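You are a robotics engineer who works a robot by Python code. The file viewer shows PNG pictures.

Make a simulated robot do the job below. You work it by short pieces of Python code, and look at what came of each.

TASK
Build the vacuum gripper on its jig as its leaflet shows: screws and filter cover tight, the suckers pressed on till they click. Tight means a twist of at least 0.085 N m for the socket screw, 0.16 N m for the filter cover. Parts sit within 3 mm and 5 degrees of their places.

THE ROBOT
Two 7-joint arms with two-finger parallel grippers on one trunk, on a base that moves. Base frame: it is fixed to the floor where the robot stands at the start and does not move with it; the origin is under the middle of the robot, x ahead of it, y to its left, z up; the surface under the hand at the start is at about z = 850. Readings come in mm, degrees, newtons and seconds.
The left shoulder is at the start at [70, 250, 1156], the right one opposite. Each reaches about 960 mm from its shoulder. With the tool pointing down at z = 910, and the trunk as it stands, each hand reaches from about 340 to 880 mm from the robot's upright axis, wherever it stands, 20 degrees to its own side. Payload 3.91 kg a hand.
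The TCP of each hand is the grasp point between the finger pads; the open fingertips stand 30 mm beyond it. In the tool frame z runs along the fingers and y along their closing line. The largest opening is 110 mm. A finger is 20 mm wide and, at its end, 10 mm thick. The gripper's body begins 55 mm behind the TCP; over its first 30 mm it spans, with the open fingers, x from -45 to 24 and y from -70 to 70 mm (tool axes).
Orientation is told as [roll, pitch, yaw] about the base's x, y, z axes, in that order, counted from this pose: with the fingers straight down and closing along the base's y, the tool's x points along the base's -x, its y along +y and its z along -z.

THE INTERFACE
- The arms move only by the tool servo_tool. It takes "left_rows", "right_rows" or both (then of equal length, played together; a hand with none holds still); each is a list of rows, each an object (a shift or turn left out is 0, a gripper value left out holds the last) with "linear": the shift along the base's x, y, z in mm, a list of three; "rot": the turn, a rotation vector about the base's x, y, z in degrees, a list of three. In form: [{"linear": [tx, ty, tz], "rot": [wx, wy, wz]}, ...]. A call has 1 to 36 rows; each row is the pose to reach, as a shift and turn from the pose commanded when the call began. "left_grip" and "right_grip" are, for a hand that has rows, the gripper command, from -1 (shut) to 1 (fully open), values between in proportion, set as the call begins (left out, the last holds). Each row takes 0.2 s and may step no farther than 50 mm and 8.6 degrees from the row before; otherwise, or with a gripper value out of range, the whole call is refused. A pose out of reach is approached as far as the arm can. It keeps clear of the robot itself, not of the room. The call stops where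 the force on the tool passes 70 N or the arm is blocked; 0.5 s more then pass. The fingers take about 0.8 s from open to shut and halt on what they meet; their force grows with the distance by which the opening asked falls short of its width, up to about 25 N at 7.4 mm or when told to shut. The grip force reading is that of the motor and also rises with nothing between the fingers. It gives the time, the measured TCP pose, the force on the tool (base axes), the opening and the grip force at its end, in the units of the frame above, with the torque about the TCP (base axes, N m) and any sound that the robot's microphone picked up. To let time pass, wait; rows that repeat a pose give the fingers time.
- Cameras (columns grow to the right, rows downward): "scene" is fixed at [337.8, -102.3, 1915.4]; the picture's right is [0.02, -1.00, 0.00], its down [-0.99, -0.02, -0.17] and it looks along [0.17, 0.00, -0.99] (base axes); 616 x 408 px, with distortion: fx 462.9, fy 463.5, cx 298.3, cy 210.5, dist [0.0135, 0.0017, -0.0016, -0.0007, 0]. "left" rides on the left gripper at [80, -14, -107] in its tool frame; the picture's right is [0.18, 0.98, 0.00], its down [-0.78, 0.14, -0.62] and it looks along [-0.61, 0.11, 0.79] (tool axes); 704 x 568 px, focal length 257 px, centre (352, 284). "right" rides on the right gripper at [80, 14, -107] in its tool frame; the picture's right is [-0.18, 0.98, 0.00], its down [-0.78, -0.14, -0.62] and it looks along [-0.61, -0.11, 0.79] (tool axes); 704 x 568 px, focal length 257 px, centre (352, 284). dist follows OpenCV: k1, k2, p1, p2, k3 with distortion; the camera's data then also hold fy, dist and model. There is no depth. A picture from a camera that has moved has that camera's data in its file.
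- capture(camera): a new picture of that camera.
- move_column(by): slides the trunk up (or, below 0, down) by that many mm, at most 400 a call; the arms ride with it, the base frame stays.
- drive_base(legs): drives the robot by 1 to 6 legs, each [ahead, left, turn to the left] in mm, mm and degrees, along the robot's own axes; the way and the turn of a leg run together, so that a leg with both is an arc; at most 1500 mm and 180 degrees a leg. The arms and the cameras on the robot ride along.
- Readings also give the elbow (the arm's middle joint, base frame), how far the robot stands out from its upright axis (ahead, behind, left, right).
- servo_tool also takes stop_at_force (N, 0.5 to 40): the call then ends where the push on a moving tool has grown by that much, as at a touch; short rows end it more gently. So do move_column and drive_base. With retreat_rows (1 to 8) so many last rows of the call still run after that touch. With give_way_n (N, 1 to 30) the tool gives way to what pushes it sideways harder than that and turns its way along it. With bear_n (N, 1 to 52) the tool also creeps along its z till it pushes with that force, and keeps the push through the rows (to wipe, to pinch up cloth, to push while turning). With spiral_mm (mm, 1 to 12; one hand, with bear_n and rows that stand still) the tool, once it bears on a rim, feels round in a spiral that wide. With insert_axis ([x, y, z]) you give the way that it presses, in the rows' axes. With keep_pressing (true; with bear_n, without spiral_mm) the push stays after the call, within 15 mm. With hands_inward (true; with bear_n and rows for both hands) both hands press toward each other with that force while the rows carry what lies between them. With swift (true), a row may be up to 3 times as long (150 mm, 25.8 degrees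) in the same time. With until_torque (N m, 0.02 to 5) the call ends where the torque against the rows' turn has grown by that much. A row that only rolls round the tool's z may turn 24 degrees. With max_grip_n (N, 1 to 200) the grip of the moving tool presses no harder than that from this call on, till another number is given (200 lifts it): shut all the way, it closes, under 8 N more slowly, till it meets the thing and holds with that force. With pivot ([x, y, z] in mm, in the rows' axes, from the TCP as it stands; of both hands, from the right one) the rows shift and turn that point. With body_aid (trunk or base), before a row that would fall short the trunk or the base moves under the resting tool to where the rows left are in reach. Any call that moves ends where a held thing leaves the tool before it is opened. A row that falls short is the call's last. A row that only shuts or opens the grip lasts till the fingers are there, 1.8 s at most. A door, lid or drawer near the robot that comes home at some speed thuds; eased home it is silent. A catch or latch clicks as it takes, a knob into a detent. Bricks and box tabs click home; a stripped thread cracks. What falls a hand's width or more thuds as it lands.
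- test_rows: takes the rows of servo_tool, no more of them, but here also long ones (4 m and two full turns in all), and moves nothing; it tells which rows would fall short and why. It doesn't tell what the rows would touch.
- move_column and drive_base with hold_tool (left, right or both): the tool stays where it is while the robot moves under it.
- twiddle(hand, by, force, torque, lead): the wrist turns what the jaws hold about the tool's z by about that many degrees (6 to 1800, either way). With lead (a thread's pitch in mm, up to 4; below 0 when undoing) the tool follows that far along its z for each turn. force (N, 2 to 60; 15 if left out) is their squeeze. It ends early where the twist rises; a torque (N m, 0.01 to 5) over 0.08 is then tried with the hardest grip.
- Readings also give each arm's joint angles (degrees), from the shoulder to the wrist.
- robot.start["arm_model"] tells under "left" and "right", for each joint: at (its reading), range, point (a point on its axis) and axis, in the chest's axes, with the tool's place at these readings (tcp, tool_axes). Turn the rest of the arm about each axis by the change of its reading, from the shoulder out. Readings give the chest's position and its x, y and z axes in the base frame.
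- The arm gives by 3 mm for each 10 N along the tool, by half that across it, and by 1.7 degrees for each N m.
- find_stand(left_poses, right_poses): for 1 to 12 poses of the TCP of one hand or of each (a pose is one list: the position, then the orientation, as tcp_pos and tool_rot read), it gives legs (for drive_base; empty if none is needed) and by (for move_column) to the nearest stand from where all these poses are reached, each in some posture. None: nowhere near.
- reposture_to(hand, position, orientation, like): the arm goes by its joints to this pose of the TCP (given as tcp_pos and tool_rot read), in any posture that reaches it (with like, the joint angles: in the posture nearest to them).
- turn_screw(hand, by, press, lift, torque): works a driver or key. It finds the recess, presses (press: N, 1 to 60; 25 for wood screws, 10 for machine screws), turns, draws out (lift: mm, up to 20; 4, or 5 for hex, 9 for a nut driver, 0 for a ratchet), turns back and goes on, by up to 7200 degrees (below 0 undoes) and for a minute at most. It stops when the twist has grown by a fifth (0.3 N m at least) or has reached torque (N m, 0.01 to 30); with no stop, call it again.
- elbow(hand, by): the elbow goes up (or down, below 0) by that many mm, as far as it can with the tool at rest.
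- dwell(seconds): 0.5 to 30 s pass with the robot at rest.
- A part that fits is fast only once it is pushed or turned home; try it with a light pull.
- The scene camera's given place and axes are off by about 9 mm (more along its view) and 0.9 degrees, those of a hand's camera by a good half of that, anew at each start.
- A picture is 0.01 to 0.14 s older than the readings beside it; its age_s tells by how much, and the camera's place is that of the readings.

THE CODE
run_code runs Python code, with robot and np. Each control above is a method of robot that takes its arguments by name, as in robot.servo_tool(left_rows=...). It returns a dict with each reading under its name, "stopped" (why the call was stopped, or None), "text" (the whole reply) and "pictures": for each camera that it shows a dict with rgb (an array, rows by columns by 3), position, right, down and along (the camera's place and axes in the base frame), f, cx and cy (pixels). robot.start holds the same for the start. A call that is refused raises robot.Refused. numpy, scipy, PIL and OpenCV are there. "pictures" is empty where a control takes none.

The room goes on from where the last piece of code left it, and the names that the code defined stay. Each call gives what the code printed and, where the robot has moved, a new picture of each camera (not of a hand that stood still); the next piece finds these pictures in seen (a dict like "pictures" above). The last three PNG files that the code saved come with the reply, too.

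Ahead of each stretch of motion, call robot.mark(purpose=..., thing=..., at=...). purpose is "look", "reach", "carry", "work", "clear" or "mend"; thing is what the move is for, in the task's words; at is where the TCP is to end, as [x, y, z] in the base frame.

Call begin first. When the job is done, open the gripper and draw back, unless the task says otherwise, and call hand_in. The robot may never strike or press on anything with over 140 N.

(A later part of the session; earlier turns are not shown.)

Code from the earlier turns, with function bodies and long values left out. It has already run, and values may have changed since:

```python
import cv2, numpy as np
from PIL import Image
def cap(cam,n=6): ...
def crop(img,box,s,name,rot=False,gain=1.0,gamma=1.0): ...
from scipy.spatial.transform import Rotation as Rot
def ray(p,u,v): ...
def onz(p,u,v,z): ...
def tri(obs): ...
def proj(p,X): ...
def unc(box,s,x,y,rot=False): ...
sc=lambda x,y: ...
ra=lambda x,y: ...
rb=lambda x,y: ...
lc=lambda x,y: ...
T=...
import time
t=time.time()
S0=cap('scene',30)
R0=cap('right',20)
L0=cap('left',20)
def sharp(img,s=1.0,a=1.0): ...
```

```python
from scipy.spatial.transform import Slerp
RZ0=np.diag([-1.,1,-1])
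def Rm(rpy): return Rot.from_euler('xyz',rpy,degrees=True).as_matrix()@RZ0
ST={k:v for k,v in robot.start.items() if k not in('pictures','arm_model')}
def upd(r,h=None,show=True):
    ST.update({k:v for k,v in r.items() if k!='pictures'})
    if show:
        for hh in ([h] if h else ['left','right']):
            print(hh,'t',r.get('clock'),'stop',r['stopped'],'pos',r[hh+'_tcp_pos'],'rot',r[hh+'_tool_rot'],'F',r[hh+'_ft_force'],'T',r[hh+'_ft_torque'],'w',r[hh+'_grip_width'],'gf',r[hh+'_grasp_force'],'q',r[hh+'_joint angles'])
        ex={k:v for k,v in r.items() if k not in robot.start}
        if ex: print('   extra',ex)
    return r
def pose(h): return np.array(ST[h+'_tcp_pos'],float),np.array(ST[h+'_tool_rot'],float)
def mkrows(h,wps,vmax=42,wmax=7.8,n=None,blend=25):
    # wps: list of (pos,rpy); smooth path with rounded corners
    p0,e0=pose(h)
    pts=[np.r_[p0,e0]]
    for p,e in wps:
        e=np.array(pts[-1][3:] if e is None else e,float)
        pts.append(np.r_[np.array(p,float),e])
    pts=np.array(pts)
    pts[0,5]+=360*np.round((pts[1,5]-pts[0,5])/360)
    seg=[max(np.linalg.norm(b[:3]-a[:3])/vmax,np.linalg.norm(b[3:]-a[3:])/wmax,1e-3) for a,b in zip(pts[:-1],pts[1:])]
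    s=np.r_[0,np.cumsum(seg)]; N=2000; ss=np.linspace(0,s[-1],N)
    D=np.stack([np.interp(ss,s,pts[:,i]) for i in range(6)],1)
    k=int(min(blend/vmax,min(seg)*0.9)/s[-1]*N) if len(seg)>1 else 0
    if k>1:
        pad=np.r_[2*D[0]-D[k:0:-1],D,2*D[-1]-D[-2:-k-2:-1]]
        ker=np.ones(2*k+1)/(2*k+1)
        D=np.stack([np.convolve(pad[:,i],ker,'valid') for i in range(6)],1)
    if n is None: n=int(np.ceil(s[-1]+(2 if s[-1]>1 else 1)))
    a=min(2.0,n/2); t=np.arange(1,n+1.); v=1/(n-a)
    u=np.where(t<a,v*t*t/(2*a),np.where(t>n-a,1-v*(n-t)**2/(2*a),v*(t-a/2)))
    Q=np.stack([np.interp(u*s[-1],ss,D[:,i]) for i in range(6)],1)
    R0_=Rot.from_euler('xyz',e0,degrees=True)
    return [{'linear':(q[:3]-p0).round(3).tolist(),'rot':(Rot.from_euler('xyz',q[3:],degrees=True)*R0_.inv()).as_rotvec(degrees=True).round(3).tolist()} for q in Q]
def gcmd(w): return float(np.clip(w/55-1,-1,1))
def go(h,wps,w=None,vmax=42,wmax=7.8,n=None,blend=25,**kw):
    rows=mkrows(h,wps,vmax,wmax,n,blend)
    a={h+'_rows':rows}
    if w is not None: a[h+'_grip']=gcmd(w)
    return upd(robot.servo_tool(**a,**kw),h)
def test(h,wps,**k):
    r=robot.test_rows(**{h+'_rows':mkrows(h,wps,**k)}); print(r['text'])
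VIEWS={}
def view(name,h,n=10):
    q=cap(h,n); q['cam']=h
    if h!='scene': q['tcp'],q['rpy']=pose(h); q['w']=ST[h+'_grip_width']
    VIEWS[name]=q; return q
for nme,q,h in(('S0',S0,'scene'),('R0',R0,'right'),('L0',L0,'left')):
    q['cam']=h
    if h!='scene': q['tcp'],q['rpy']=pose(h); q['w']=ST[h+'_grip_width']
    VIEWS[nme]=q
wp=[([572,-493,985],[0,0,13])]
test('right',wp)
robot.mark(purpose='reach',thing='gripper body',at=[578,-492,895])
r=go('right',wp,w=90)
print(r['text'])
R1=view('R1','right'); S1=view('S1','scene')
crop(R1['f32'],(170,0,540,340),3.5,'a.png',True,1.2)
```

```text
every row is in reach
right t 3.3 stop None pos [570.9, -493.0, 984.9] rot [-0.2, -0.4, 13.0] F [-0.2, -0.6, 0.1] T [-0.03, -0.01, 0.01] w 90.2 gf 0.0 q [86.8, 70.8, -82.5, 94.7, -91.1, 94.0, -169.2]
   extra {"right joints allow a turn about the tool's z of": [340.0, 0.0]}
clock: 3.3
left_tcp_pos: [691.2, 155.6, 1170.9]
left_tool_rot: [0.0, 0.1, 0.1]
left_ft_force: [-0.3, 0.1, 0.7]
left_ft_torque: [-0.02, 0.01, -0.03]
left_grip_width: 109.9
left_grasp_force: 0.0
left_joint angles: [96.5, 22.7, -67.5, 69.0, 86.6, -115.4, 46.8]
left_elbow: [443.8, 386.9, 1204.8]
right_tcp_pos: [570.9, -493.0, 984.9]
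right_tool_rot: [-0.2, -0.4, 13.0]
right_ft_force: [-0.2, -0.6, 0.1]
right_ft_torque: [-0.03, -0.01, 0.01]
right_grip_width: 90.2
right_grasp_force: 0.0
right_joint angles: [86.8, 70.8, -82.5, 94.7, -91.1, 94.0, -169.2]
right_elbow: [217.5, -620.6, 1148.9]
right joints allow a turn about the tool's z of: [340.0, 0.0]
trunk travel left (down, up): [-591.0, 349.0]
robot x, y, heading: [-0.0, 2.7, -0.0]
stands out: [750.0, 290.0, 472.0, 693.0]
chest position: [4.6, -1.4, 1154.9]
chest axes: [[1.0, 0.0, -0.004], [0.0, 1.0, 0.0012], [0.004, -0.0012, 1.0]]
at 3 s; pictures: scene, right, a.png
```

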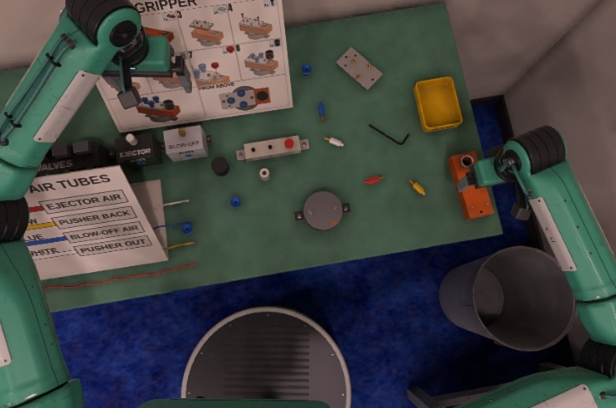

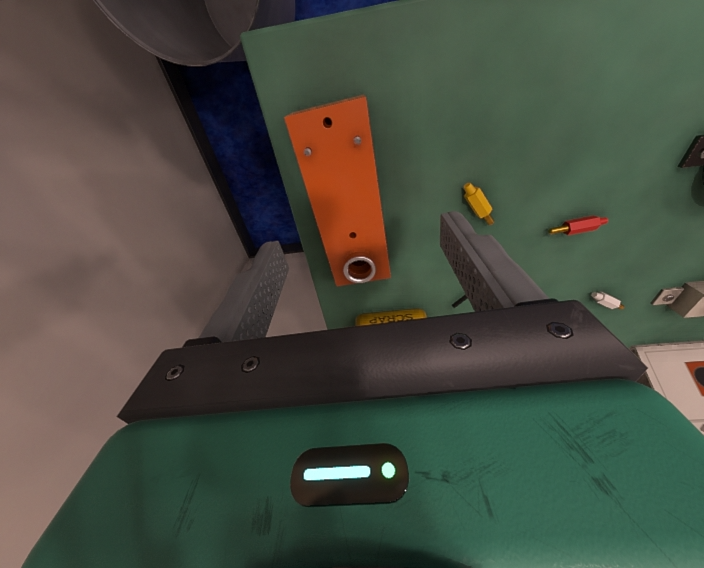

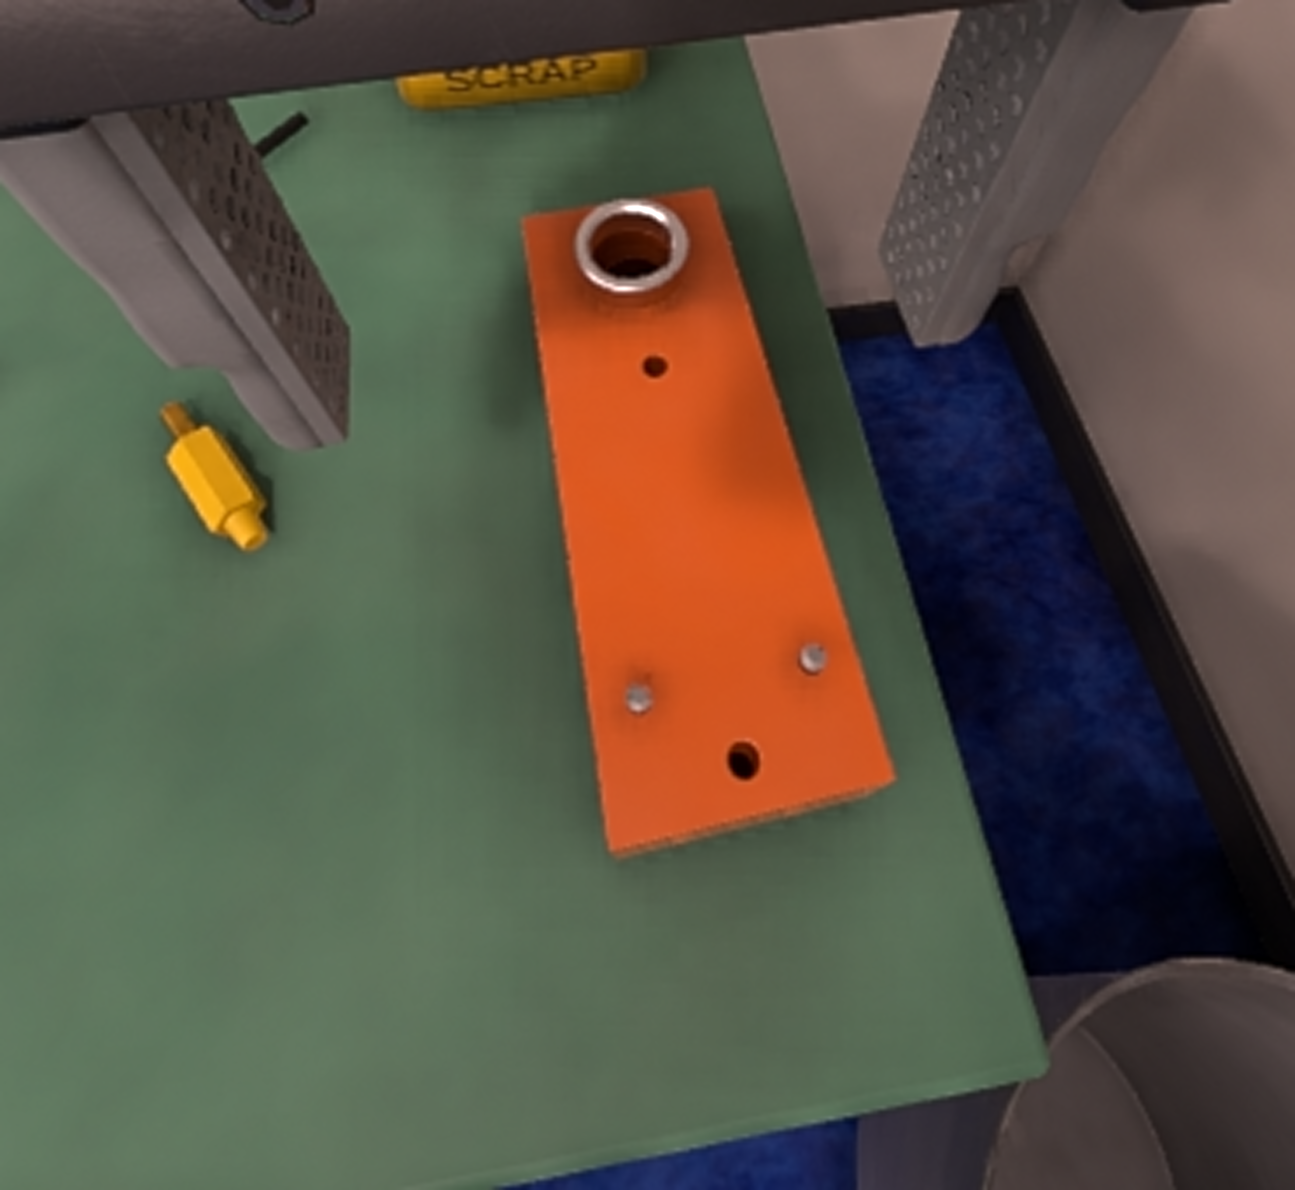

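```python
def montage(items,name,rad=12,s=9,cols=6,gain=1.25):
    tiles=[]
    for vn,lab,u,v in items:
        img=VIEWS[vn]['f32']; W=2*rad*s
        M=np.array([[1/s,0,u-(W/2-.5)/s],[0,1/s,v-(W/2-.5)/s]])
        t=cv2.warpAffine(img,M,(W,W),flags=cv2.INTER_CUBIC|cv2.WARP_INVERSE_MAP)
        t=np.ascontiguousarray(np.clip(t*gain,0,255).astype(np.uint8)); c=W//2
        for a,b in(((c-22,c),(c-6,c)),((c+6,c),(c+22,c)),((c,c-22),(c,c-6)),((c,c+6),(c,c+22))): cv2.line(t,a,b,(0,255,255),1)
        cv2.putText(t,f'{vn} {lab}',(2,13),0,0.45,(255,255,0),1); cv2.putText(t,f'{u:.1f},{v:.1f}',(2,W-4),0,0.45,(255,255,0),1)
        t[0]=0;t[:,0]=0
        tiles.append(t)
    while len(tiles)%cols: tiles.append(np.zeros_like(tiles[0]))
    Image.fromarray(np.vstack([np.hstack(tiles[i:i+cols]) for i in range(0,len(tiles),cols)])).save(name)
from scipy.ndimage import map_coordinates
def samp(img,uv):
    return np.stack([map_coordinates(img[...,c],[uv[...,1],uv[...,0]],order=1,mode='nearest') for c in range(3)],-1)
def edge_search(img,uv,nrm,rng=3,wt=None,sig=0.6):
    im=cv2.GaussianBlur(img,(0,0),sig)
    t=np.arange(-rng,rng+.01,0.1)
    P=uv[:,None,:]+t[None,:,None]*nrm[:,None,:]
    g=samp(im,P+0.5*nrm[:,None,:])-samp(im,P-0.5*nrm[:,None,:])
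    m=np.linalg.norm(g,axis=-1) if wt is None else g@np.array(wt,float)
    out=[];st=[]
    for i in range(len(uv)):
        k=m[i].argmax(); w=np.clip(m[i]-0.6*m[i,k],0,None)*(np.abs(t-t[k])<1.6)
        out.append(uv[i]+nrm[i]*(w@t)/(w.sum()+1e-9)); st.append(m[i,k] if 2<k<len(t)-3 else 0)
    return np.array(out),np.array(st)
def fitline(img,a,b,rng=3,wt=None,lo=0.1,hi=0.9):
    a=np.array(a,float);b=np.array(b,float);L=np.linalg.norm(b-a);d=(b-a)/L;n=np.array([-d[1],d[0]])
    uv=a+np.linspace(lo,hi,max(6,int(L*(hi-lo))))[:,None]*(b-a)
    e,s=edge_search(img,uv,np.tile(n,(len(uv),1)),rng,wt); e=e[s>0.3*np.median(s)]
    vx,vy,x,y=cv2.fitLine(e.astype(np.float32),cv2.DIST_HUBER,0.3,0.001,0.001).ravel()
    return np.array([-vy,vx,vy*x-vx*y])
def quad(img,c,rng=3,wt=None):
    ls=[fitline(img,c[i],c[(i+1)%4],rng,wt) for i in range(4)]
    o=[np.cross(ls[i-1],ls[i]) for i in range(4)]
    return np.array([p[:2]/p[2] for p in o])
r1=lambda x,y:unc((170,0,540,340),3.5,x,y,True)
c=quad(R1['f32'],[r1(610,855),r1(895,779),r1(712,187),r1(523,217)],2)
print(c)
for z in(875,880,885):
    X=np.array([onz(R1,*p,z) for p in c]);print(z,X.mean(0),[round(np.linalg.norm(X[i]-X[i-1]),1) for i in range(4)],[round(np.degrees(np.arctan2(*(X[i]-X[i-1])[1::-1])),2) for i in range(4)])
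OBS={}
def ob(v,n,uv): OBS[(v,n)]=np.array(uv,float)
for k,o in T.items():
    for p,u,v in o:
        vn='S0' if 'dist' in p else ('R0' if p['position'][1]<0 else 'L0'); ob(vn,k,(u,v))
for i,p in enumerate(c): ob('R1',f'b{i}',p)
for n,xy in dict(bhole1=(743,760),bhole2=(654,366),bp1=(638,699),bp2=(812,658),bport=(632,245),keyshort=(303,119),yeltip=(171,410),yelend=(252,538)).items(): ob('R1',n,r1(*xy))
for n,xy in dict(b0=(1119,512),b1=(1236,460),bhole1=(1168,466),bp1=(1111,448),bp2=(1182,415),yeltip=(738,386),yelend=(834,442),redtip=(604,397),redend=(501,442)).items(): ob('R0',n,ra(*xy)[1:])
for n,xy in dict(redtip=(550,231),redend=(607,220),whitetip=(621,307),rackboltR=(668,297)).items(): ob('R1',n,xy)
for n,xy in dict(b0=(469,220),b1=(494,214),b2=(475,151),b3=(449,156),bport=(467,161),bhole2=(469.5,175),bhole1=(480,212),yeltip=(425.5,195.5),yelend=(411,180),redtip=(383.5,177),redend=(364,182)).items(): ob('S1',n,xy)
OBS[('S1','yeltip')],OBS[('S1','yelend')]=OBS[('S1','yelend')],OBS[('S1','yeltip')]
it=[(v,n,*uv) for (v,n),uv in OBS.items()]
montage([i for i in it if i[0][0]=='R'],'a.png',10,9,7)
montage([i for i in it if i[0][0]=='S'],'b.png',8,11,7,1.5)
montage([i for i in it if i[0][0]=='L'],'c.png',10,9,7)
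```

```text
[[365.45  95.55]
 [283.41 116.34]
 [335.96 286.06]
 [390.74 277.47]]
875 [ 582.03 -494.32  875.  ] [np.float64(158.6), np.float64(59.3), np.float64(158.4), np.float64(59.6)] [np.float64(-165.77), np.float64(-75.7), np.float64(14.11), np.float64(104.08)]
880 [ 579.92 -494.31  880.  ] [np.float64(155.0), np.float64(57.9), np.float64(154.8), np.float64(58.3)] [np.float64(-165.77), np.float64(-75.7), np.float64(14.11), np.float64(104.08)]
885 [ 577.81 -494.3   885.  ] [np.float64(151.4), np.float64(56.6), np.float64(151.1), np.float64(56.9)] [np.float64(-165.77), np.float64(-75.7), np.float64(14.11), np.float64(104.08)]
at 3 s; pictures: a.png, b.png, c.png
```

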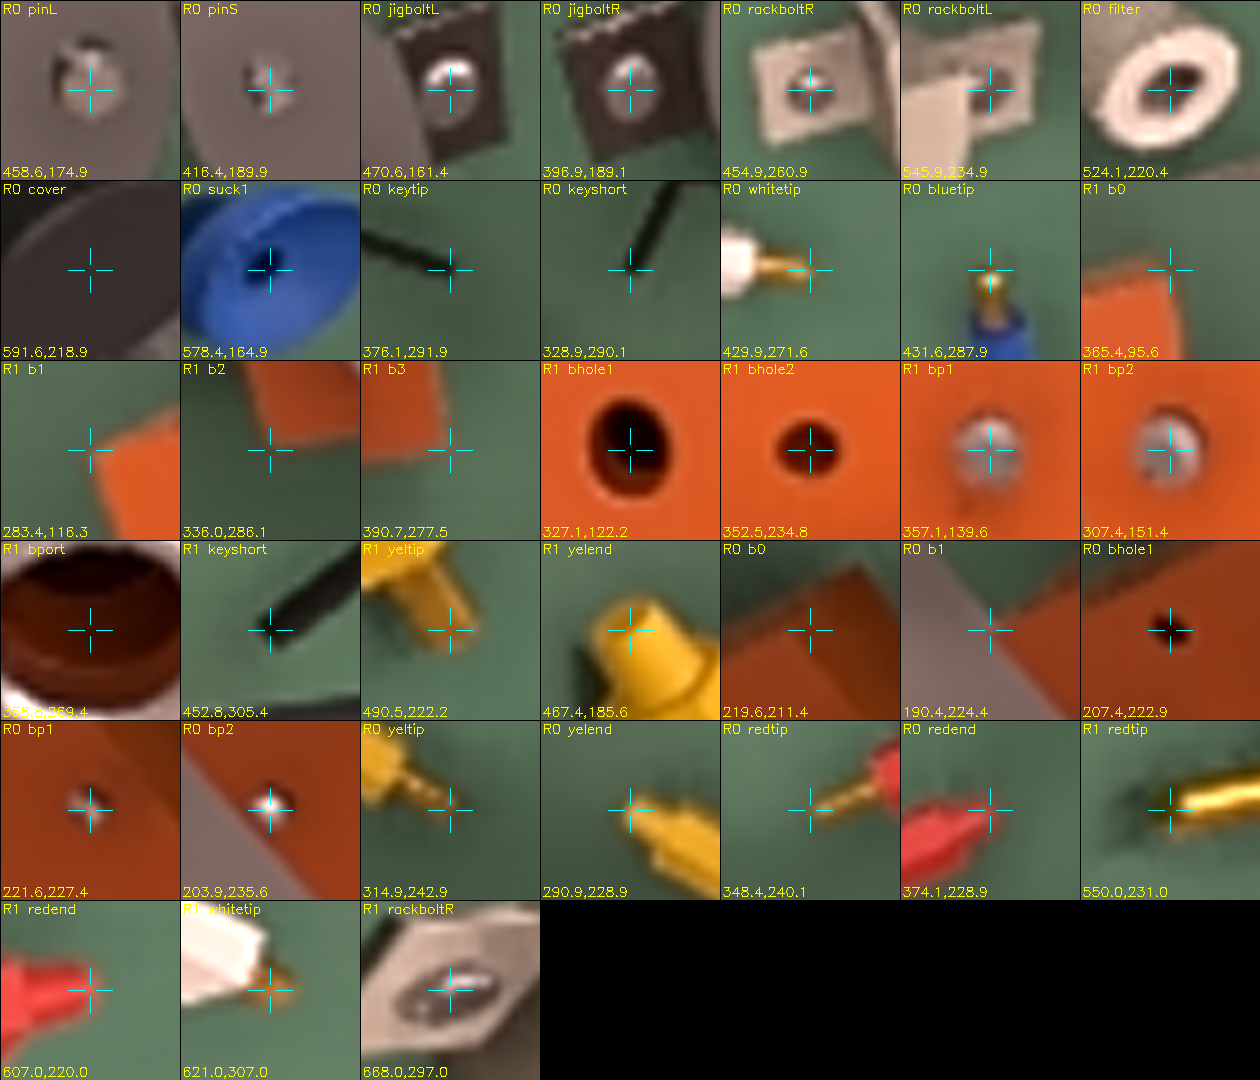

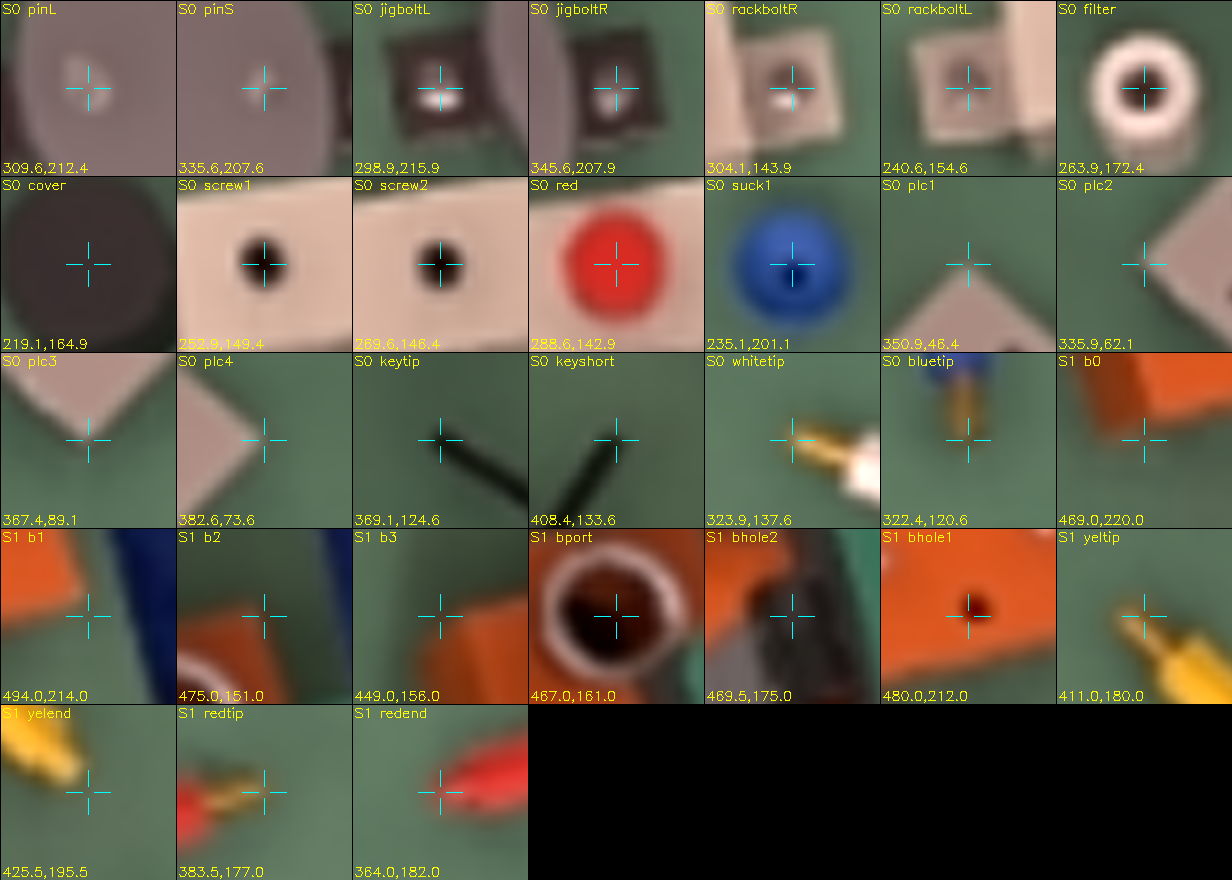

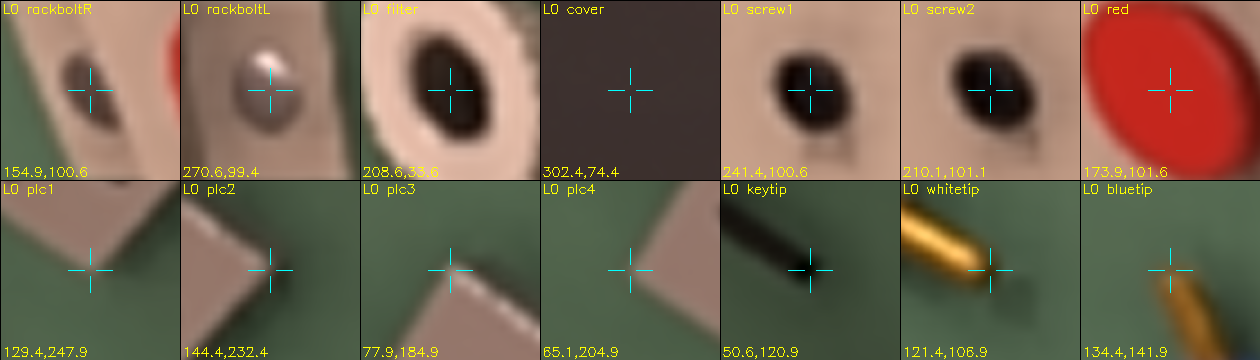

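```python
def gridcrop(q,box,s,name=None,gain=1.3,gamma=1.0,pts=None,step=10,lines=None):
    img=q['f32']; x0,y0,x1,y1=box
    W,H=int((x1-x0)*s),int((y1-y0)*s)
    M=np.array([[1/s,0,x0],[0,1/s,y0]])
    t=cv2.warpAffine(img,M,(W,H),flags=cv2.INTER_CUBIC|cv2.WARP_INVERSE_MAP)
    t=np.ascontiguousarray((255*(np.clip(t*gain,0,255)/255)**gamma).astype(np.uint8))
    for x in range(-(-x0//step)*step,x1,step):
        X=int((x-x0)*s); cv2.line(t,(X,0),(X,8),(255,255,0),1); cv2.putText(t,str(x),(X-12,20),0,0.4,(255,255,0),1)
        for y in range(-(-y0//step)*step,y1,step): cv2.circle(t,(X,int((y-y0)*s)),1,(255,255,0),-1)
    for y in range(-(-y0//step)*step,y1,step):
        Y=int((y-y0)*s); cv2.line(t,(0,Y),(8,Y),(255,255,0),1); cv2.putText(t,str(y),(10,Y+4),0,0.4,(255,255,0),1)
    if pts is not None:
        for u,v in pts: cv2.drawMarker(t,(int(round((u-x0)*s)),int(round((v-y0)*s))),(0,255,255),cv2.MARKER_CROSS,9,1)
    for L in lines or []:
        cv2.polylines(t,[np.round((np.array(L)-[x0,y0])*s*16).astype(np.int32)],False,(0,255,255),1,cv2.LINE_AA,4)
    if name: Image.fromarray(t).save(name)
    return t
def t2b(q,P): return q['tcp']+np.atleast_2d(P)@Rm(q['rpy']).T
def tips(q): return t2b(q,[[x,sy*q['w']/2,30] for sy in(-1,1) for x in(-10,0,10)])
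a=gridcrop(R0,(205,230,285,320),8,pts=proj(R0,tips(R0)),gain=1.6);b=gridcrop(R0,(445,195,525,285),8,pts=proj(R0,tips(R0)),gain=1.6)
c=gridcrop(R1,(225,225,305,315),8,pts=proj(R1,tips(R1)),gain=1.6);d=gridcrop(R1,(425,195,505,285),8,pts=proj(R1,tips(R1)),gain=1.6)
Image.fromarray(np.hstack([a,b])).save('a.png');Image.fromarray(np.hstack([c,d])).save('b.png')
a=gridcrop(L0,(195,195,275,285),8,pts=proj(L0,tips(L0)),gain=1.6);b=gridcrop(L0,(425,225,505,315),8,pts=proj(L0,tips(L0)),gain=1.6)
Image.fromarray(np.hstack([a,b])).save('c.png')
for q in(R0,R1,L0): print((q['position']-q['tcp'])@Rm(q['rpy']))
```

```text
[  81.37   14.79 -106.69]
[  78.08   16.9  -108.31]
[  79.01  -12.56 -108.06]
at 3 s; pictures: a.png, b.png, c.png
```

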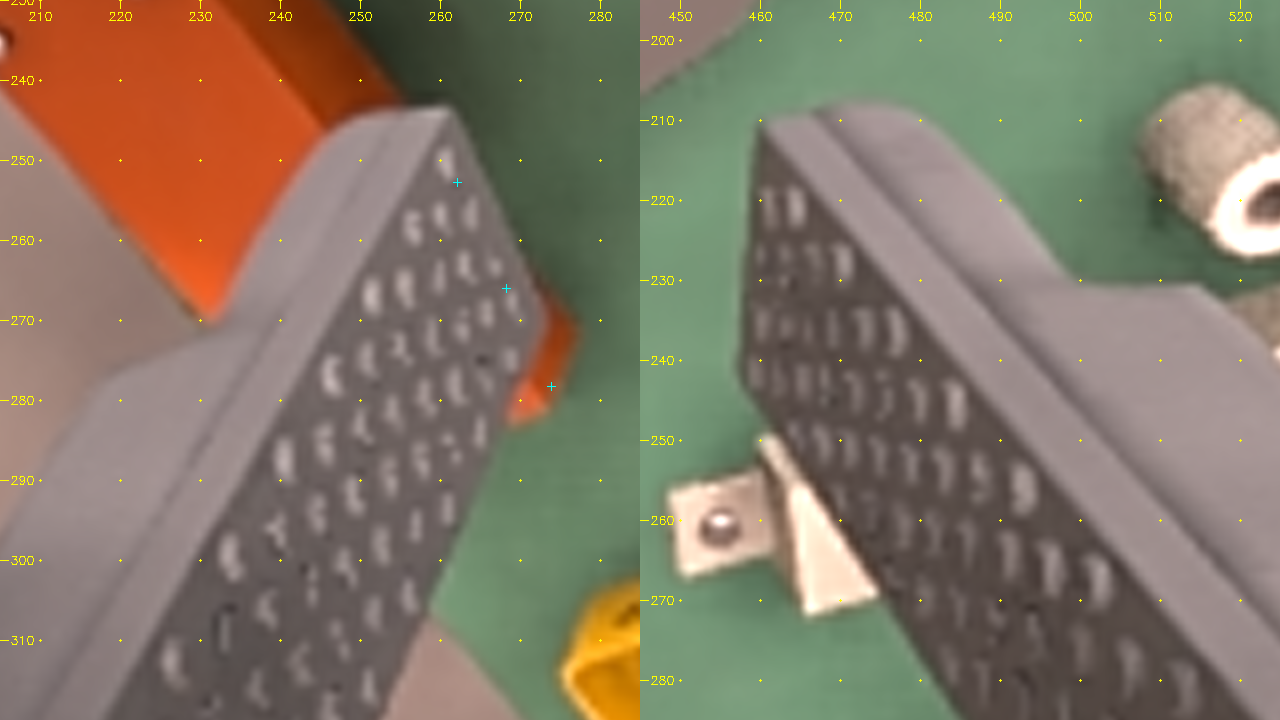

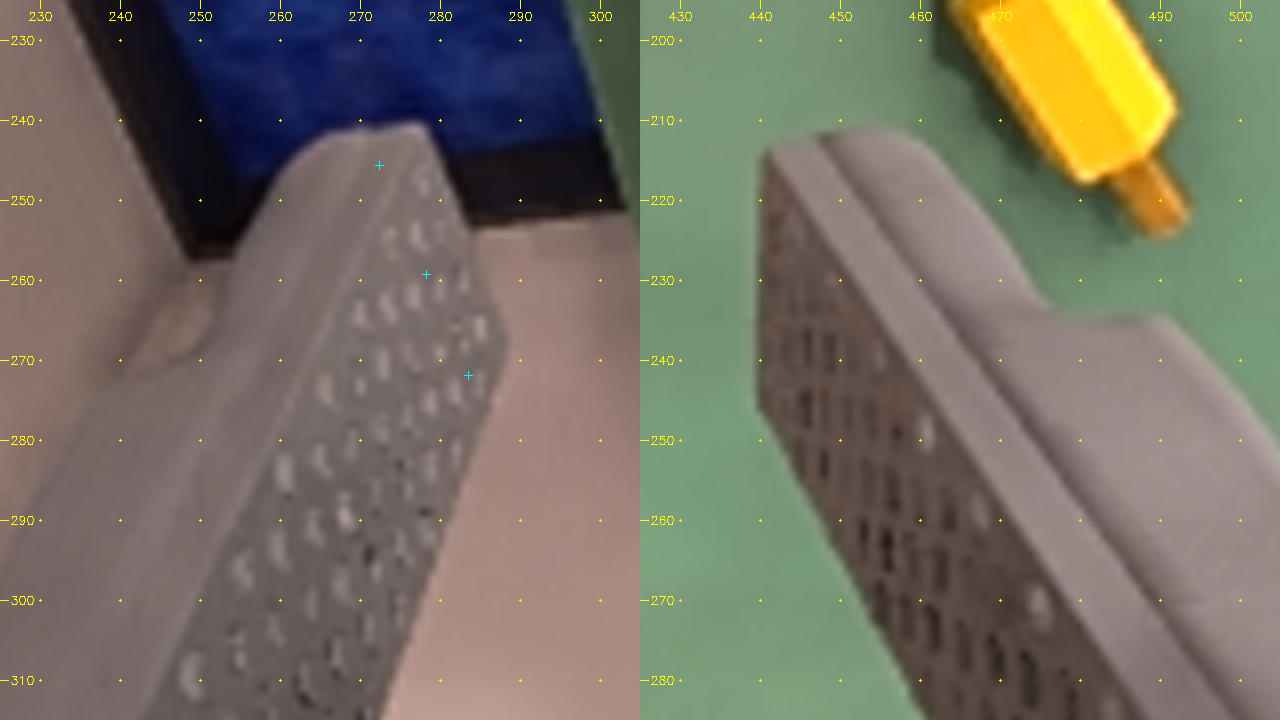

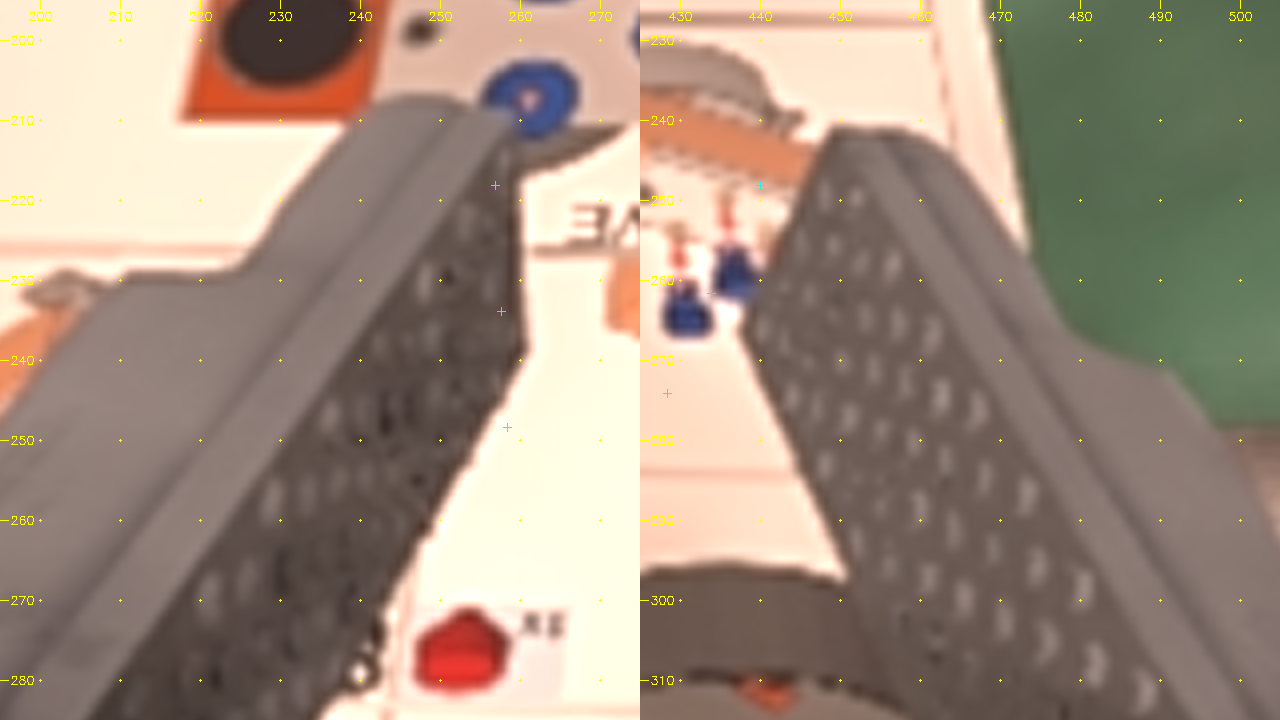

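```python
def Rc(q): 
    M=np.stack([q['right'],q['down'],q['along']],1); U,_,V=np.linalg.svd(M); return U@V
for q in(R0,R1,L0,seen['right']): print(q['position'],q.get('tcp'),q.get('rpy'))
for q in(R0,R1,L0): print((Rm(q['rpy']).T@Rc(q)).T.round(4).tolist())
p=robot.capture(camera='left');print(p['text'],p['pictures']['left']['position'],p['pictures']['left']['right'].tolist())
p=robot.capture(camera='right');print(p['pictures']['right']['position'],p['pictures']['right']['right'].tolist(),R1['right'].tolist())
print({k:(v['position'],v['right'].tolist()) for k,v in r['pictures'].items()})
print(robot.test_rows(right_rows=[{'linear':[0,0,0]}]))
```

```text
[ 380.7 -251.  1268.2] [ 461.7 -265.6 1161.2] [0.1 0.2 0. ]
[ 490.2 -493.9 1092.6] [ 570.9 -493.   984.9] [-0.2 -0.4 13. ]
[ 612.7  143.3 1278.9] [ 691.5  156.  1170.7] [0.  0.1 0.1]
[ 490.2 -493.9 1092.6] None None
[[-0.1782, 0.984, 0.0027], [-0.775, -0.1387, -0.6165], [-0.6063, -0.1119, 0.7873]]
[[-0.1795, 0.9838, 0.0007], [-0.7758, -0.1411, -0.615], [-0.6049, -0.111, 0.7885]]
[[0.1775, 0.9841, -0.0007], [-0.7755, 0.1395, -0.6157], [-0.6059, 0.1099, 0.788]]
taken [ 612.6  142.8 1279.2] [-0.1793, 0.9838, 0.0023]
[ 490.2 -493.9 1092.6] [-0.0464, 0.9989, -0.0029] [-0.0464, 0.9989, -0.0029]
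{}
{'stopped': None, 'text': 'every row is in reach', 'every row is in reach': '', 'pictures': {}}
at 3 s; pictures: scene
```

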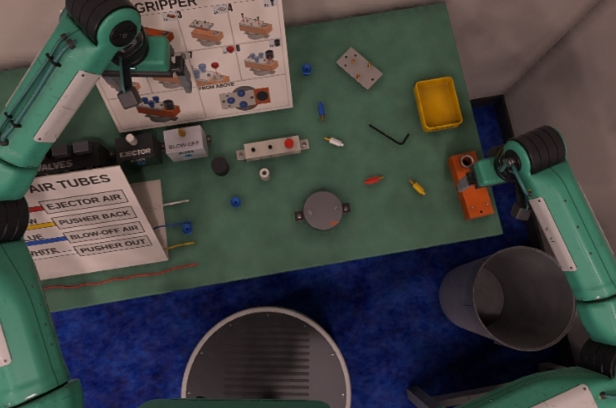

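```python
r=upd(robot.dwell(seconds=0.5))
p=robot.capture(camera='right');print(p['pictures']['right']['position'],p['pictures']['right']['right'].tolist())
```

```text
left t 3.8 stop None pos [691.3, 155.5, 1170.8] rot [0.0, 0.1, 0.1] F [-0.6, 0.1, 0.5] T [0.01, 0.02, 0.03] w 109.9 gf 0.0 q [96.5, 22.7, -67.5, 69.1, 86.6, -115.4, 46.8]
right t 3.8 stop None pos [571.1, -493.1, 984.7] rot [-0.2, -0.4, 13.0] F [-0.2, 0.5, -0.4] T [0.03, -0.03, 0.02] w 90.2 gf 0.1 q [86.8, 70.8, -82.5, 94.6, -91.1, 94.0, -169.2]
   extra {'left_mean force': [0.18, 0.38, -0.07], 'right_mean force': [-0.2, 0.08, 0.22]}
[ 490.4 -494.  1092.5] [-0.0463, 0.9989, -0.0028]
at 4 s; pictures: scene
```

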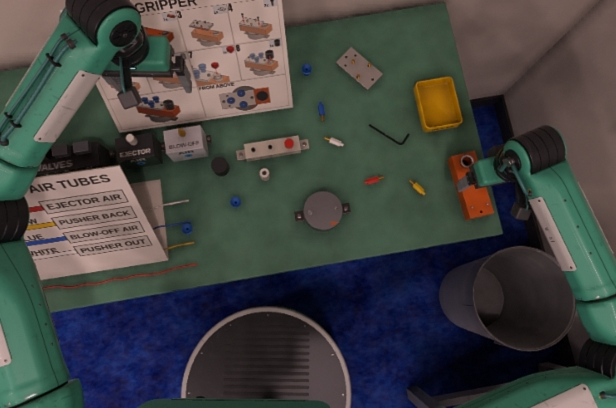

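```python
from scipy.optimize import least_squares
def inter(a,b): p=np.cross(a,b); return p[:2]/p[2]
FE={ # per view, per finger sign: near corner, far corner, point up near edge, point up far edge
'R0':{-1:[(261,243.5),(273.3,270),(219,319),(252.5,319)],1:[(460,209.5),(457.5,243),(523,275),(486.5,284)]},
'R1':{-1:[(278,240.5),(288.3,267.5),(243,314),(273,314)],1:[(440.3,213.5),(439.7,246),(487,284),(460,284)]},
'L0':{-1:[(259.5,209.5),(261,239),(206.5,284),(235,284)],1:[(449,241),(437.5,266),(497,314),(458.5,314)]}}
FC={}
for vn,d in FE.items():
    im=VIEWS[vn]['f32']
    for s,(a,b,c,e) in d.items():
        lt=fitline(im,a,b,2,lo=.15,hi=.85);ln=fitline(im,a,c,2,lo=.08,hi=1);lf=fitline(im,b,e,2,lo=.08,hi=1)
        FC[(vn,s)]=dict(n=inter(lt,ln),f=inter(lt,lf),ln=ln,lf=lf)
        print(vn,s,FC[(vn,s)]['n'],FC[(vn,s)]['f'],'vp',inter(ln,lf))
    print('vp near',inter(FC[(vn,1)]['ln'],FC[(vn,-1)]['ln']),'vp far',inter(FC[(vn,1)]['lf'],FC[(vn,-1)]['lf']))
def ortho(M): U,_,V=np.linalg.svd(M); return U@V
NOM={'right':(ortho(np.array([[-0.1785,0.984,0.0],[-0.7755,-0.1405,-0.6155],[-0.6056,-0.11,0.788]]).T),np.array([80,14,-107.])),
     'left':(ortho(np.array([[0.1785,0.984,0.0],[-0.7755,0.1405,-0.6155],[-0.6056,0.11,0.788]]).T),np.array([80,-14,-107.]))}
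def ptool(h,x,P,f=256.9):
    R=NOM[h][0]@Rot.from_rotvec(x[:3],degrees=True).as_matrix(); t=NOM[h][1]+x[3:6]
    c=(np.atleast_2d(P)-t)@R
    return np.array([351.5,283.5])+f*c[:,:2]/c[:,2:]
print('nominal vp',ptool('right',np.zeros(6),[0,0,1e7]))
for h,vs in(('right',['R0','R1']),('left',['L0'])):
    def res(x):
        o=[]
        for vn in vs:
            w=VIEWS[vn]['w']
            for s in(-1,1):
                F=FC[(vn,s)]
                o+=list(ptool(h,x,[x[6],s*w/2,30])[0]-F['n'])+list(ptool(h,x,[-x[6],s*w/2,30])[0]-F['f'])
                o+=[np.r_[ptool(h,x,[x[6]+x[7],s*w/2,-10])[0],1]@F['ln'],np.r_[ptool(h,x,[-x[6]-x[7],s*w/2,-10])[0],1]@F['lf']]
        return np.r_[np.array(o)/0.3,x[:3]/2,x[3:6]/20]
    s=least_squares(res,np.r_[np.zeros(6),10,0]);print(h,s.x,np.sqrt(np.diag(np.linalg.inv(s.jac.T@s.jac))),s.fun)
```

```text
R0 -1 [261.61 243.03] [273.48 269.43] vp [343.63  98.81]
R0 1 [459.12 211.23] [456.93 241.89] vp [398.96 153.28]
vp near [343.2   99.56] vp far [351.23  80.31]
R1 -1 [277.68 238.58] [288.95 268.04] vp [371.42  32.62]
R1 1 [439.97 212.07] [439.35 244.78] vp [350.54  77.64]
vp near [350.77  77.99] vp far [353.62  83.43]
L0 -1 [259.79 208.49] [260.68 239.76] vp [346.27  86.3 ]
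L0 1 [448.89 240.02] [436.75 265.93] vp [355.09  85.71]
vp near [351.21  79.32] vp far [351.28  77.31]
nominal vp [[351.54  82.86]]
right [ 0.61  0.24 -0.11 -9.82 -6.28  5.9   9.65  0.3 ] [0.17 0.15 0.06 0.33 0.39 0.33 0.07 0.1 ] [ 0.27 -2.04  0.73  1.54 -3.22  0.99  0.1  -4.72 -1.14  0.31  8.17 -1.11  1.26  3.78 -0.04 -1.58 -1.69  1.64  0.69  2.91 -0.81 -0.45 -5.12 -2.22  0.3   0.12
 -0.05 -0.49 -0.31  0.3 ]
left [-0.54 -0.01  0.18 -6.93 -1.46  1.53  9.64 -0.04] [0.25 0.23 0.07 0.51 0.62 0.49 0.1  0.15] [-0.89  0.57  0.86 -0.86  0.17 -0.07  0.09 -0.48 -0.43  0.87 -0.22 -0.05 -0.27 -0.01  0.09 -0.35 -0.07  0.08]
at 4 s; pictures: none, as the robot has not moved
```

```python
for vn,d in FE.items():
    im=VIEWS[vn]['f32']
    for s,(a,b,c,e) in d.items():
        def sg(p,q):
            p=np.array(p,float);q=np.array(q,float);d_=(q-p)/np.linalg.norm(q-p);n=np.array([-d_[1],d_[0]]);uv=p+np.linspace(.1,.9,30)[:,None]*(q-p)
            g=np.median(samp(im,uv+1.5*n)-samp(im,uv-1.5*n),0);return g/np.linalg.norm(g)
        lt=fitline(im,a,b,1.6,lo=.15,hi=.85);ln=fitline(im,a,c,1.6,sg(a,c),lo=.08,hi=1);lf=fitline(im,b,e,1.6,lo=.08,hi=1)
        FC[(vn,s)]=dict(n=inter(lt,ln),f=inter(lt,lf),ln=ln,lf=lf)
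        print(vn,s,FC[(vn,s)]['n'],FC[(vn,s)]['f'],'vp',inter(ln,lf))
for k in [('S1','bhole2'),('R0','suck1'),('S0','suck1')]: OBS.pop(k,None)
for n,xy in dict(b0=(469.8,218.3),b1=(493.6,212.8),b2=(473.8,149.9),b3=(450.3,155.8),bport=(466.6,160.7),bhole1=(480.6,211.3),yeltip=(409.3,180.0),yelend=(424.3,194.0),redtip=(383.2,176.6),redend=(363.7,182.4)).items(): ob('S1',n,xy)
ob('R1','b0',(365.0,96.6));ob('R1','b1',(283.8,116.6));ob('R1','b2',(336.1,285.7));ob('R1','b3',(390.4,277.3));ob('R0','b0',(218.4,212.6))
ob('R0','filter',(524.4,220.1));ob('R0','yeltip',(314.4,242.2));ob('R0','redtip',(348.8,239.9));ob('R1','rackboltR',(667.6,297.3));ob('R1','yeltip',(491.2,222.6));ob('R1','yelend',(466.6,185.0))
c=quad(S0['f32'],[OBS[('S0',f'plc{i}')] for i in(1,2,3,4)],2)
for i in range(4): ob('S0',f'plc{i+1}',c[i])
CAL={}
def campose(vn,x,mode):
    q=VIEWS[vn];h=q['cam']
    dR=Rot.from_rotvec(x[:3],degrees=True).as_matrix()
    if h=='scene': return Rc(q)@dR,q['position']+x[3:6]
    Rt=Rc(q)@NOM[h][0].T
    if mode=='cam': return Rc(q)@dR,q['position']+Rt@x[3:6]
    return Rc(q)@dR,q['tcp']+Rt@(NOM[h][1]+x[3:6])
def mkcam(vn,x,mode,dv=None):
    q=dict(VIEWS[vn]);R,t=campose(vn,x,mode)
    if dv is not None:
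        D=Rot.from_rotvec(dv[:3],degrees=True).as_matrix(); R=D@R; t=q['tcp']+D@(t-q['tcp'])+dv[3:]
    q['right'],q['down'],q['along']=R.T;q['position']=t
    if q['cam']!='scene': q['cx']=351.5;q['cy']=283.5;q['f']=256.9*(1+x[6]/100)
    return q
def BA(mode,fing=True,sv=(0.08,0.7),sf=0.01,verbose=True,sig=0.4):
    names=sorted({n for v,n in OBS if sum(1 for vv,nn in OBS if nn==n)>=2})
    vs=sorted({v for v,n in OBS if VIEWS[v]['cam']!='scene'});cams=['right','left','scene']
    X0=np.array([tri([(VIEWS[v],*uv) for (v,nn),uv in OBS.items() if nn==n])[0] for n in names])
    byv={}
    for (v,n),uv in OBS.items():
        if n in names: byv.setdefault(v,[]).append((names.index(n),uv))
    o1=21;o2=o1+6*len(vs)
    def res(x,det=False):
        C={c:x[7*i:7*i+7] for i,c in enumerate(cams)};DV={v:x[o1+6*i:o1+6*i+6] for i,v in enumerate(vs)};X=x[o2:].reshape(-1,3)
        o=[];D={}
        for v,l in byv.items():
            q=mkcam(v,C[VIEWS[v]['cam']],mode,DV.get(v));e=proj(q,X[[i for i,_ in l]])-np.array([uv for _,uv in l]);o.append(e.ravel()/sig)
            for (i,_),ee in zip(l,e): D[(v,names[i])]=ee
        n0=sum(len(a) for a in o)
        o=[np.concatenate(o)];o[0]=o[0]/(1+(o[0]/2)**2)**.25
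        if fing:
            for (vn,s),F in FC.items():
                h=VIEWS[vn]['cam'];w=VIEWS[vn]['w'];f=256.9*(1+C[h][6]/100)
                e=np.r_[ptool(h,C[h],[9.65,s*w/2,30],f)[0]-F['n'],ptool(h,C[h],[-9.65,s*w/2,30],f)[0]-F['f']];o.append(e/0.6);D[(vn,'fing%d'%s)]=e
        for c in cams: o.append(C[c]/np.array([.7]*3+[8]*3+[sf]))
        for v in vs: o.append(DV[v]/np.array([sv[0]]*3+[sv[1]]*3))
        return (C,DV,dict(zip(names,X)),D) if det else np.concatenate(o)
    s=least_squares(res,np.r_[np.zeros(o2),X0.ravel()],x_scale='jac')
    C,DV,X,D=res(s.x,True);sd=np.sqrt(np.diag(np.linalg.inv(s.jac.T@s.jac)))
    print('mode',mode,'fing',fing,'cost',round(2*s.cost,1),'dof',len(s.fun)-len(s.x))
    for i,c in enumerate(cams): print('  ',c,C[c],'+-',sd[7*i:7*i+7])
    if verbose:
        print('  ',{v:d.round(2).tolist() for v,d in DV.items()})
        print('   big',{k:e.round(1).tolist() for k,e in D.items() if np.abs(e).max()>0.9})
    return C,DV,X
for mode in('cam','tcp'):
    for fg in(False,True):
        C,DV,X=BA(mode,fg)
        B=np.array([X[f'b{i}'] for i in range(4)]);print('   body',B.mean(0),B[:,2],np.linalg.norm(B[0]-B[1]),np.linalg.norm(B[1]-B[2]),'key',X['keytip'],X['keyshort'])
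```

```text
R0 -1 [261.6  242.92] [273.53 269.54] vp [345.78  94.74]
R0 1 [459.46 206.56] [456.92 242.01] vp [365.73 104.04]
R1 -1 [278.54 240.83] [288.95 268.04] vp [350.17  93.28]
R1 1 [439.97 212.07] [439.35 244.78] vp [350.51  77.57]
L0 -1 [259.79 208.49] [260.68 239.78] vp [346.84  85.49]
L0 1 [448.89 239.93] [436.86 266.16] vp [355.23  86.02]
mode cam fing False cost 42.6 dof 65
   right [-0.28 -0.17 -0.29 -3.6   2.2   3.09  0.  ] +- [0.36 0.28 0.36 5.27 5.34 5.21 0.01]
   left [-0.11 -0.1  -0.23  0.33  4.12  0.55  0.  ] +- [0.53 0.45 0.41 5.12 4.89 5.45 0.01]
   scene [-0.07 -0.27  0.08 -1.66 -3.11  3.8  -0.  ] +- [0.35 0.35 0.33 6.04 6.52 5.5  0.01]
   {'L0': [-0.0, -0.0, 0.0, -0.0, 0.03, -0.0], 'R0': [-0.01, -0.0, -0.03, 0.13, -0.05, -0.06], 'R1': [0.01, -0.0, 0.03, -0.11, 0.04, 0.03]}
   big {('R0', 'b0'): [-0.8, -1.6]}
   body [ 582.06 -491.69  883.65] [884.1  884.69 882.49 883.31] 55.45161797808033 151.40659437438475 key [ 730.93 -262.1   854.29] [ 707.71 -356.49  856.56]
mode cam fing True cost 79.4 dof 89
   right [-0.59  0.12  0.29 -7.45 -5.68  7.68  0.  ] +- [0.26 0.2  0.13 0.63 0.61 0.47 0.01]
   left [-0.4  -0.29  0.08 -7.12 -0.57  1.34  0.  ] +- [0.33 0.27 0.13 0.88 0.8  0.59 0.01]
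   scene [ 0.24 -0.27  0.46  0.82 -6.78  0.97  0.  ] +- [0.29 0.31 0.12 4.93 6.08 2.79 0.01]
   {'L0': [-0.01, -0.01, 0.01, 0.09, -0.14, 0.0], 'R0': [0.01, -0.04, -0.01, 0.46, 0.36, 0.34], 'R1': [-0.03, 0.02, 0.06, -0.56, -0.16, -0.35]}
   big {('R0', 'b0'): [-0.9, -1.6], ('R0', 'fing1'): [0.0, 2.4, -0.0, -1.0], ('R1', 'fing1'): [0.4, 0.2, -0.0, -1.0]}
   body [ 588.39 -497.1   878.13] [878.06 877.59 877.9  878.98] 55.94538367823386 151.59940097177318 key [ 738.09 -267.36  853.16] [ 714.92 -361.81  853.45]
mode tcp fing False cost 43.6 dof 65
   right [ 0.   -0.45 -0.18 -3.15 -0.71  3.96  0.  ] +- [0.36 0.28 0.36 5.27 5.35 5.21 0.01]
   left [-0.14 -0.18 -0.09 -2.03  2.59  2.45  0.  ] +- [0.53 0.45 0.41 5.13 4.9  5.46 0.01]
   scene [-0.14 -0.09  0.29 -1.57 -3.53  6.38  0.  ] +- [0.35 0.35 0.33 6.04 6.53 5.5  0.01]
   {'L0': [-0.0, -0.0, -0.0, 0.02, 0.02, -0.02], 'R0': [-0.02, 0.01, -0.03, -0.04, -0.12, -0.11], 'R1': [0.01, -0.01, 0.03, 0.04, 0.12, 0.08]}
   big {('S0', 'pinL'): [0.2, -0.9], ('R0', 'b0'): [-0.7, -1.6]}
   body [ 580.99 -498.69  879.43] [880.13 880.87 877.95 878.75] 55.92679289846364 152.62229008878248 key [ 732.18 -268.14  848.16] [ 708.11 -363.09  851.22]
mode tcp fing True cost 74.0 dof 89
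   right [-0.1  -0.15  0.22 -8.64 -5.1   7.05 -0.  ] +- [0.26 0.2  0.13 0.63 0.61 0.46 0.01]
   left [-0.54 -0.04  0.17 -6.98 -1.41  1.65  0.  ] +- [0.32 0.27 0.13 0.87 0.8  0.59 0.01]
   scene [ 0.15 -0.15  0.48  0.63 -5.82  3.04  0.  ] +- [0.29 0.31 0.12 4.92 6.08 2.79 0.01]
   {'L0': [-0.0, -0.01, -0.0, 0.17, -0.12, -0.1], 'R0': [-0.01, -0.02, -0.01, 0.03, 0.11, 0.27], 'R1': [-0.01, 0.01, 0.05, -0.21, 0.05, -0.2]}
   big {('S0', 'pinL'): [0.2, -1.0], ('R0', 'b0'): [-0.8, -1.7], ('R0', 'fing1'): [-0.1, 2.3, 0.0, -0.9], ('R1', 'fing1'): [0.3, 0.1, 0.0, -0.9]}
   body [ 587.52 -500.33  875.52] [875.87 875.68 874.72 875.82] 56.331171528991234 152.59609824335223 key [ 738.97 -269.71  847.37] [ 714.92 -364.61  849.18]
at 4 s; pictures: none, as the robot has not moved
```

```python
CAL=C;MODE='tcp'
def cam(vn): return mkcam(vn,CAL[VIEWS[vn]['cam']],MODE)
d=(B[2]+B[3]-B[0]-B[1]);print(np.degrees(np.arctan2(d[1],d[0])))
wp=[([586,-500.5,935],[0,0,14.2]),([586,-500.5,887],[0,0,14.2])]
test('right',wp)
r=go('right',wp,vmax=30)
R2=view('R2','right')
gridcrop(R2,(200,20,520,380),3,'a.png',lines=[proj(cam('R2'),B[[0,1,2,3,0]])],step=20)
print((R2['position']-R2['tcp'])@Rm(R2['rpy']))
```

```text
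13.996558891623037
every row is in reach
right t 5.5 stop None pos [586.8, -500.8, 888.5] rot [0.0, 0.2, 14.0] F [-0.4, -0.8, -0.3] T [0.02, 0.0, -0.01] w 90.2 gf 0.1 q [91.8, 68.0, -103.4, 89.6, -89.2, 78.2, -172.6]
   extra {"right joints allow a turn about the tool's z of": [340.0, 0.0]}
[  79.91   16.22 -106.52]
at 6 s; pictures: scene, right, a.png
```

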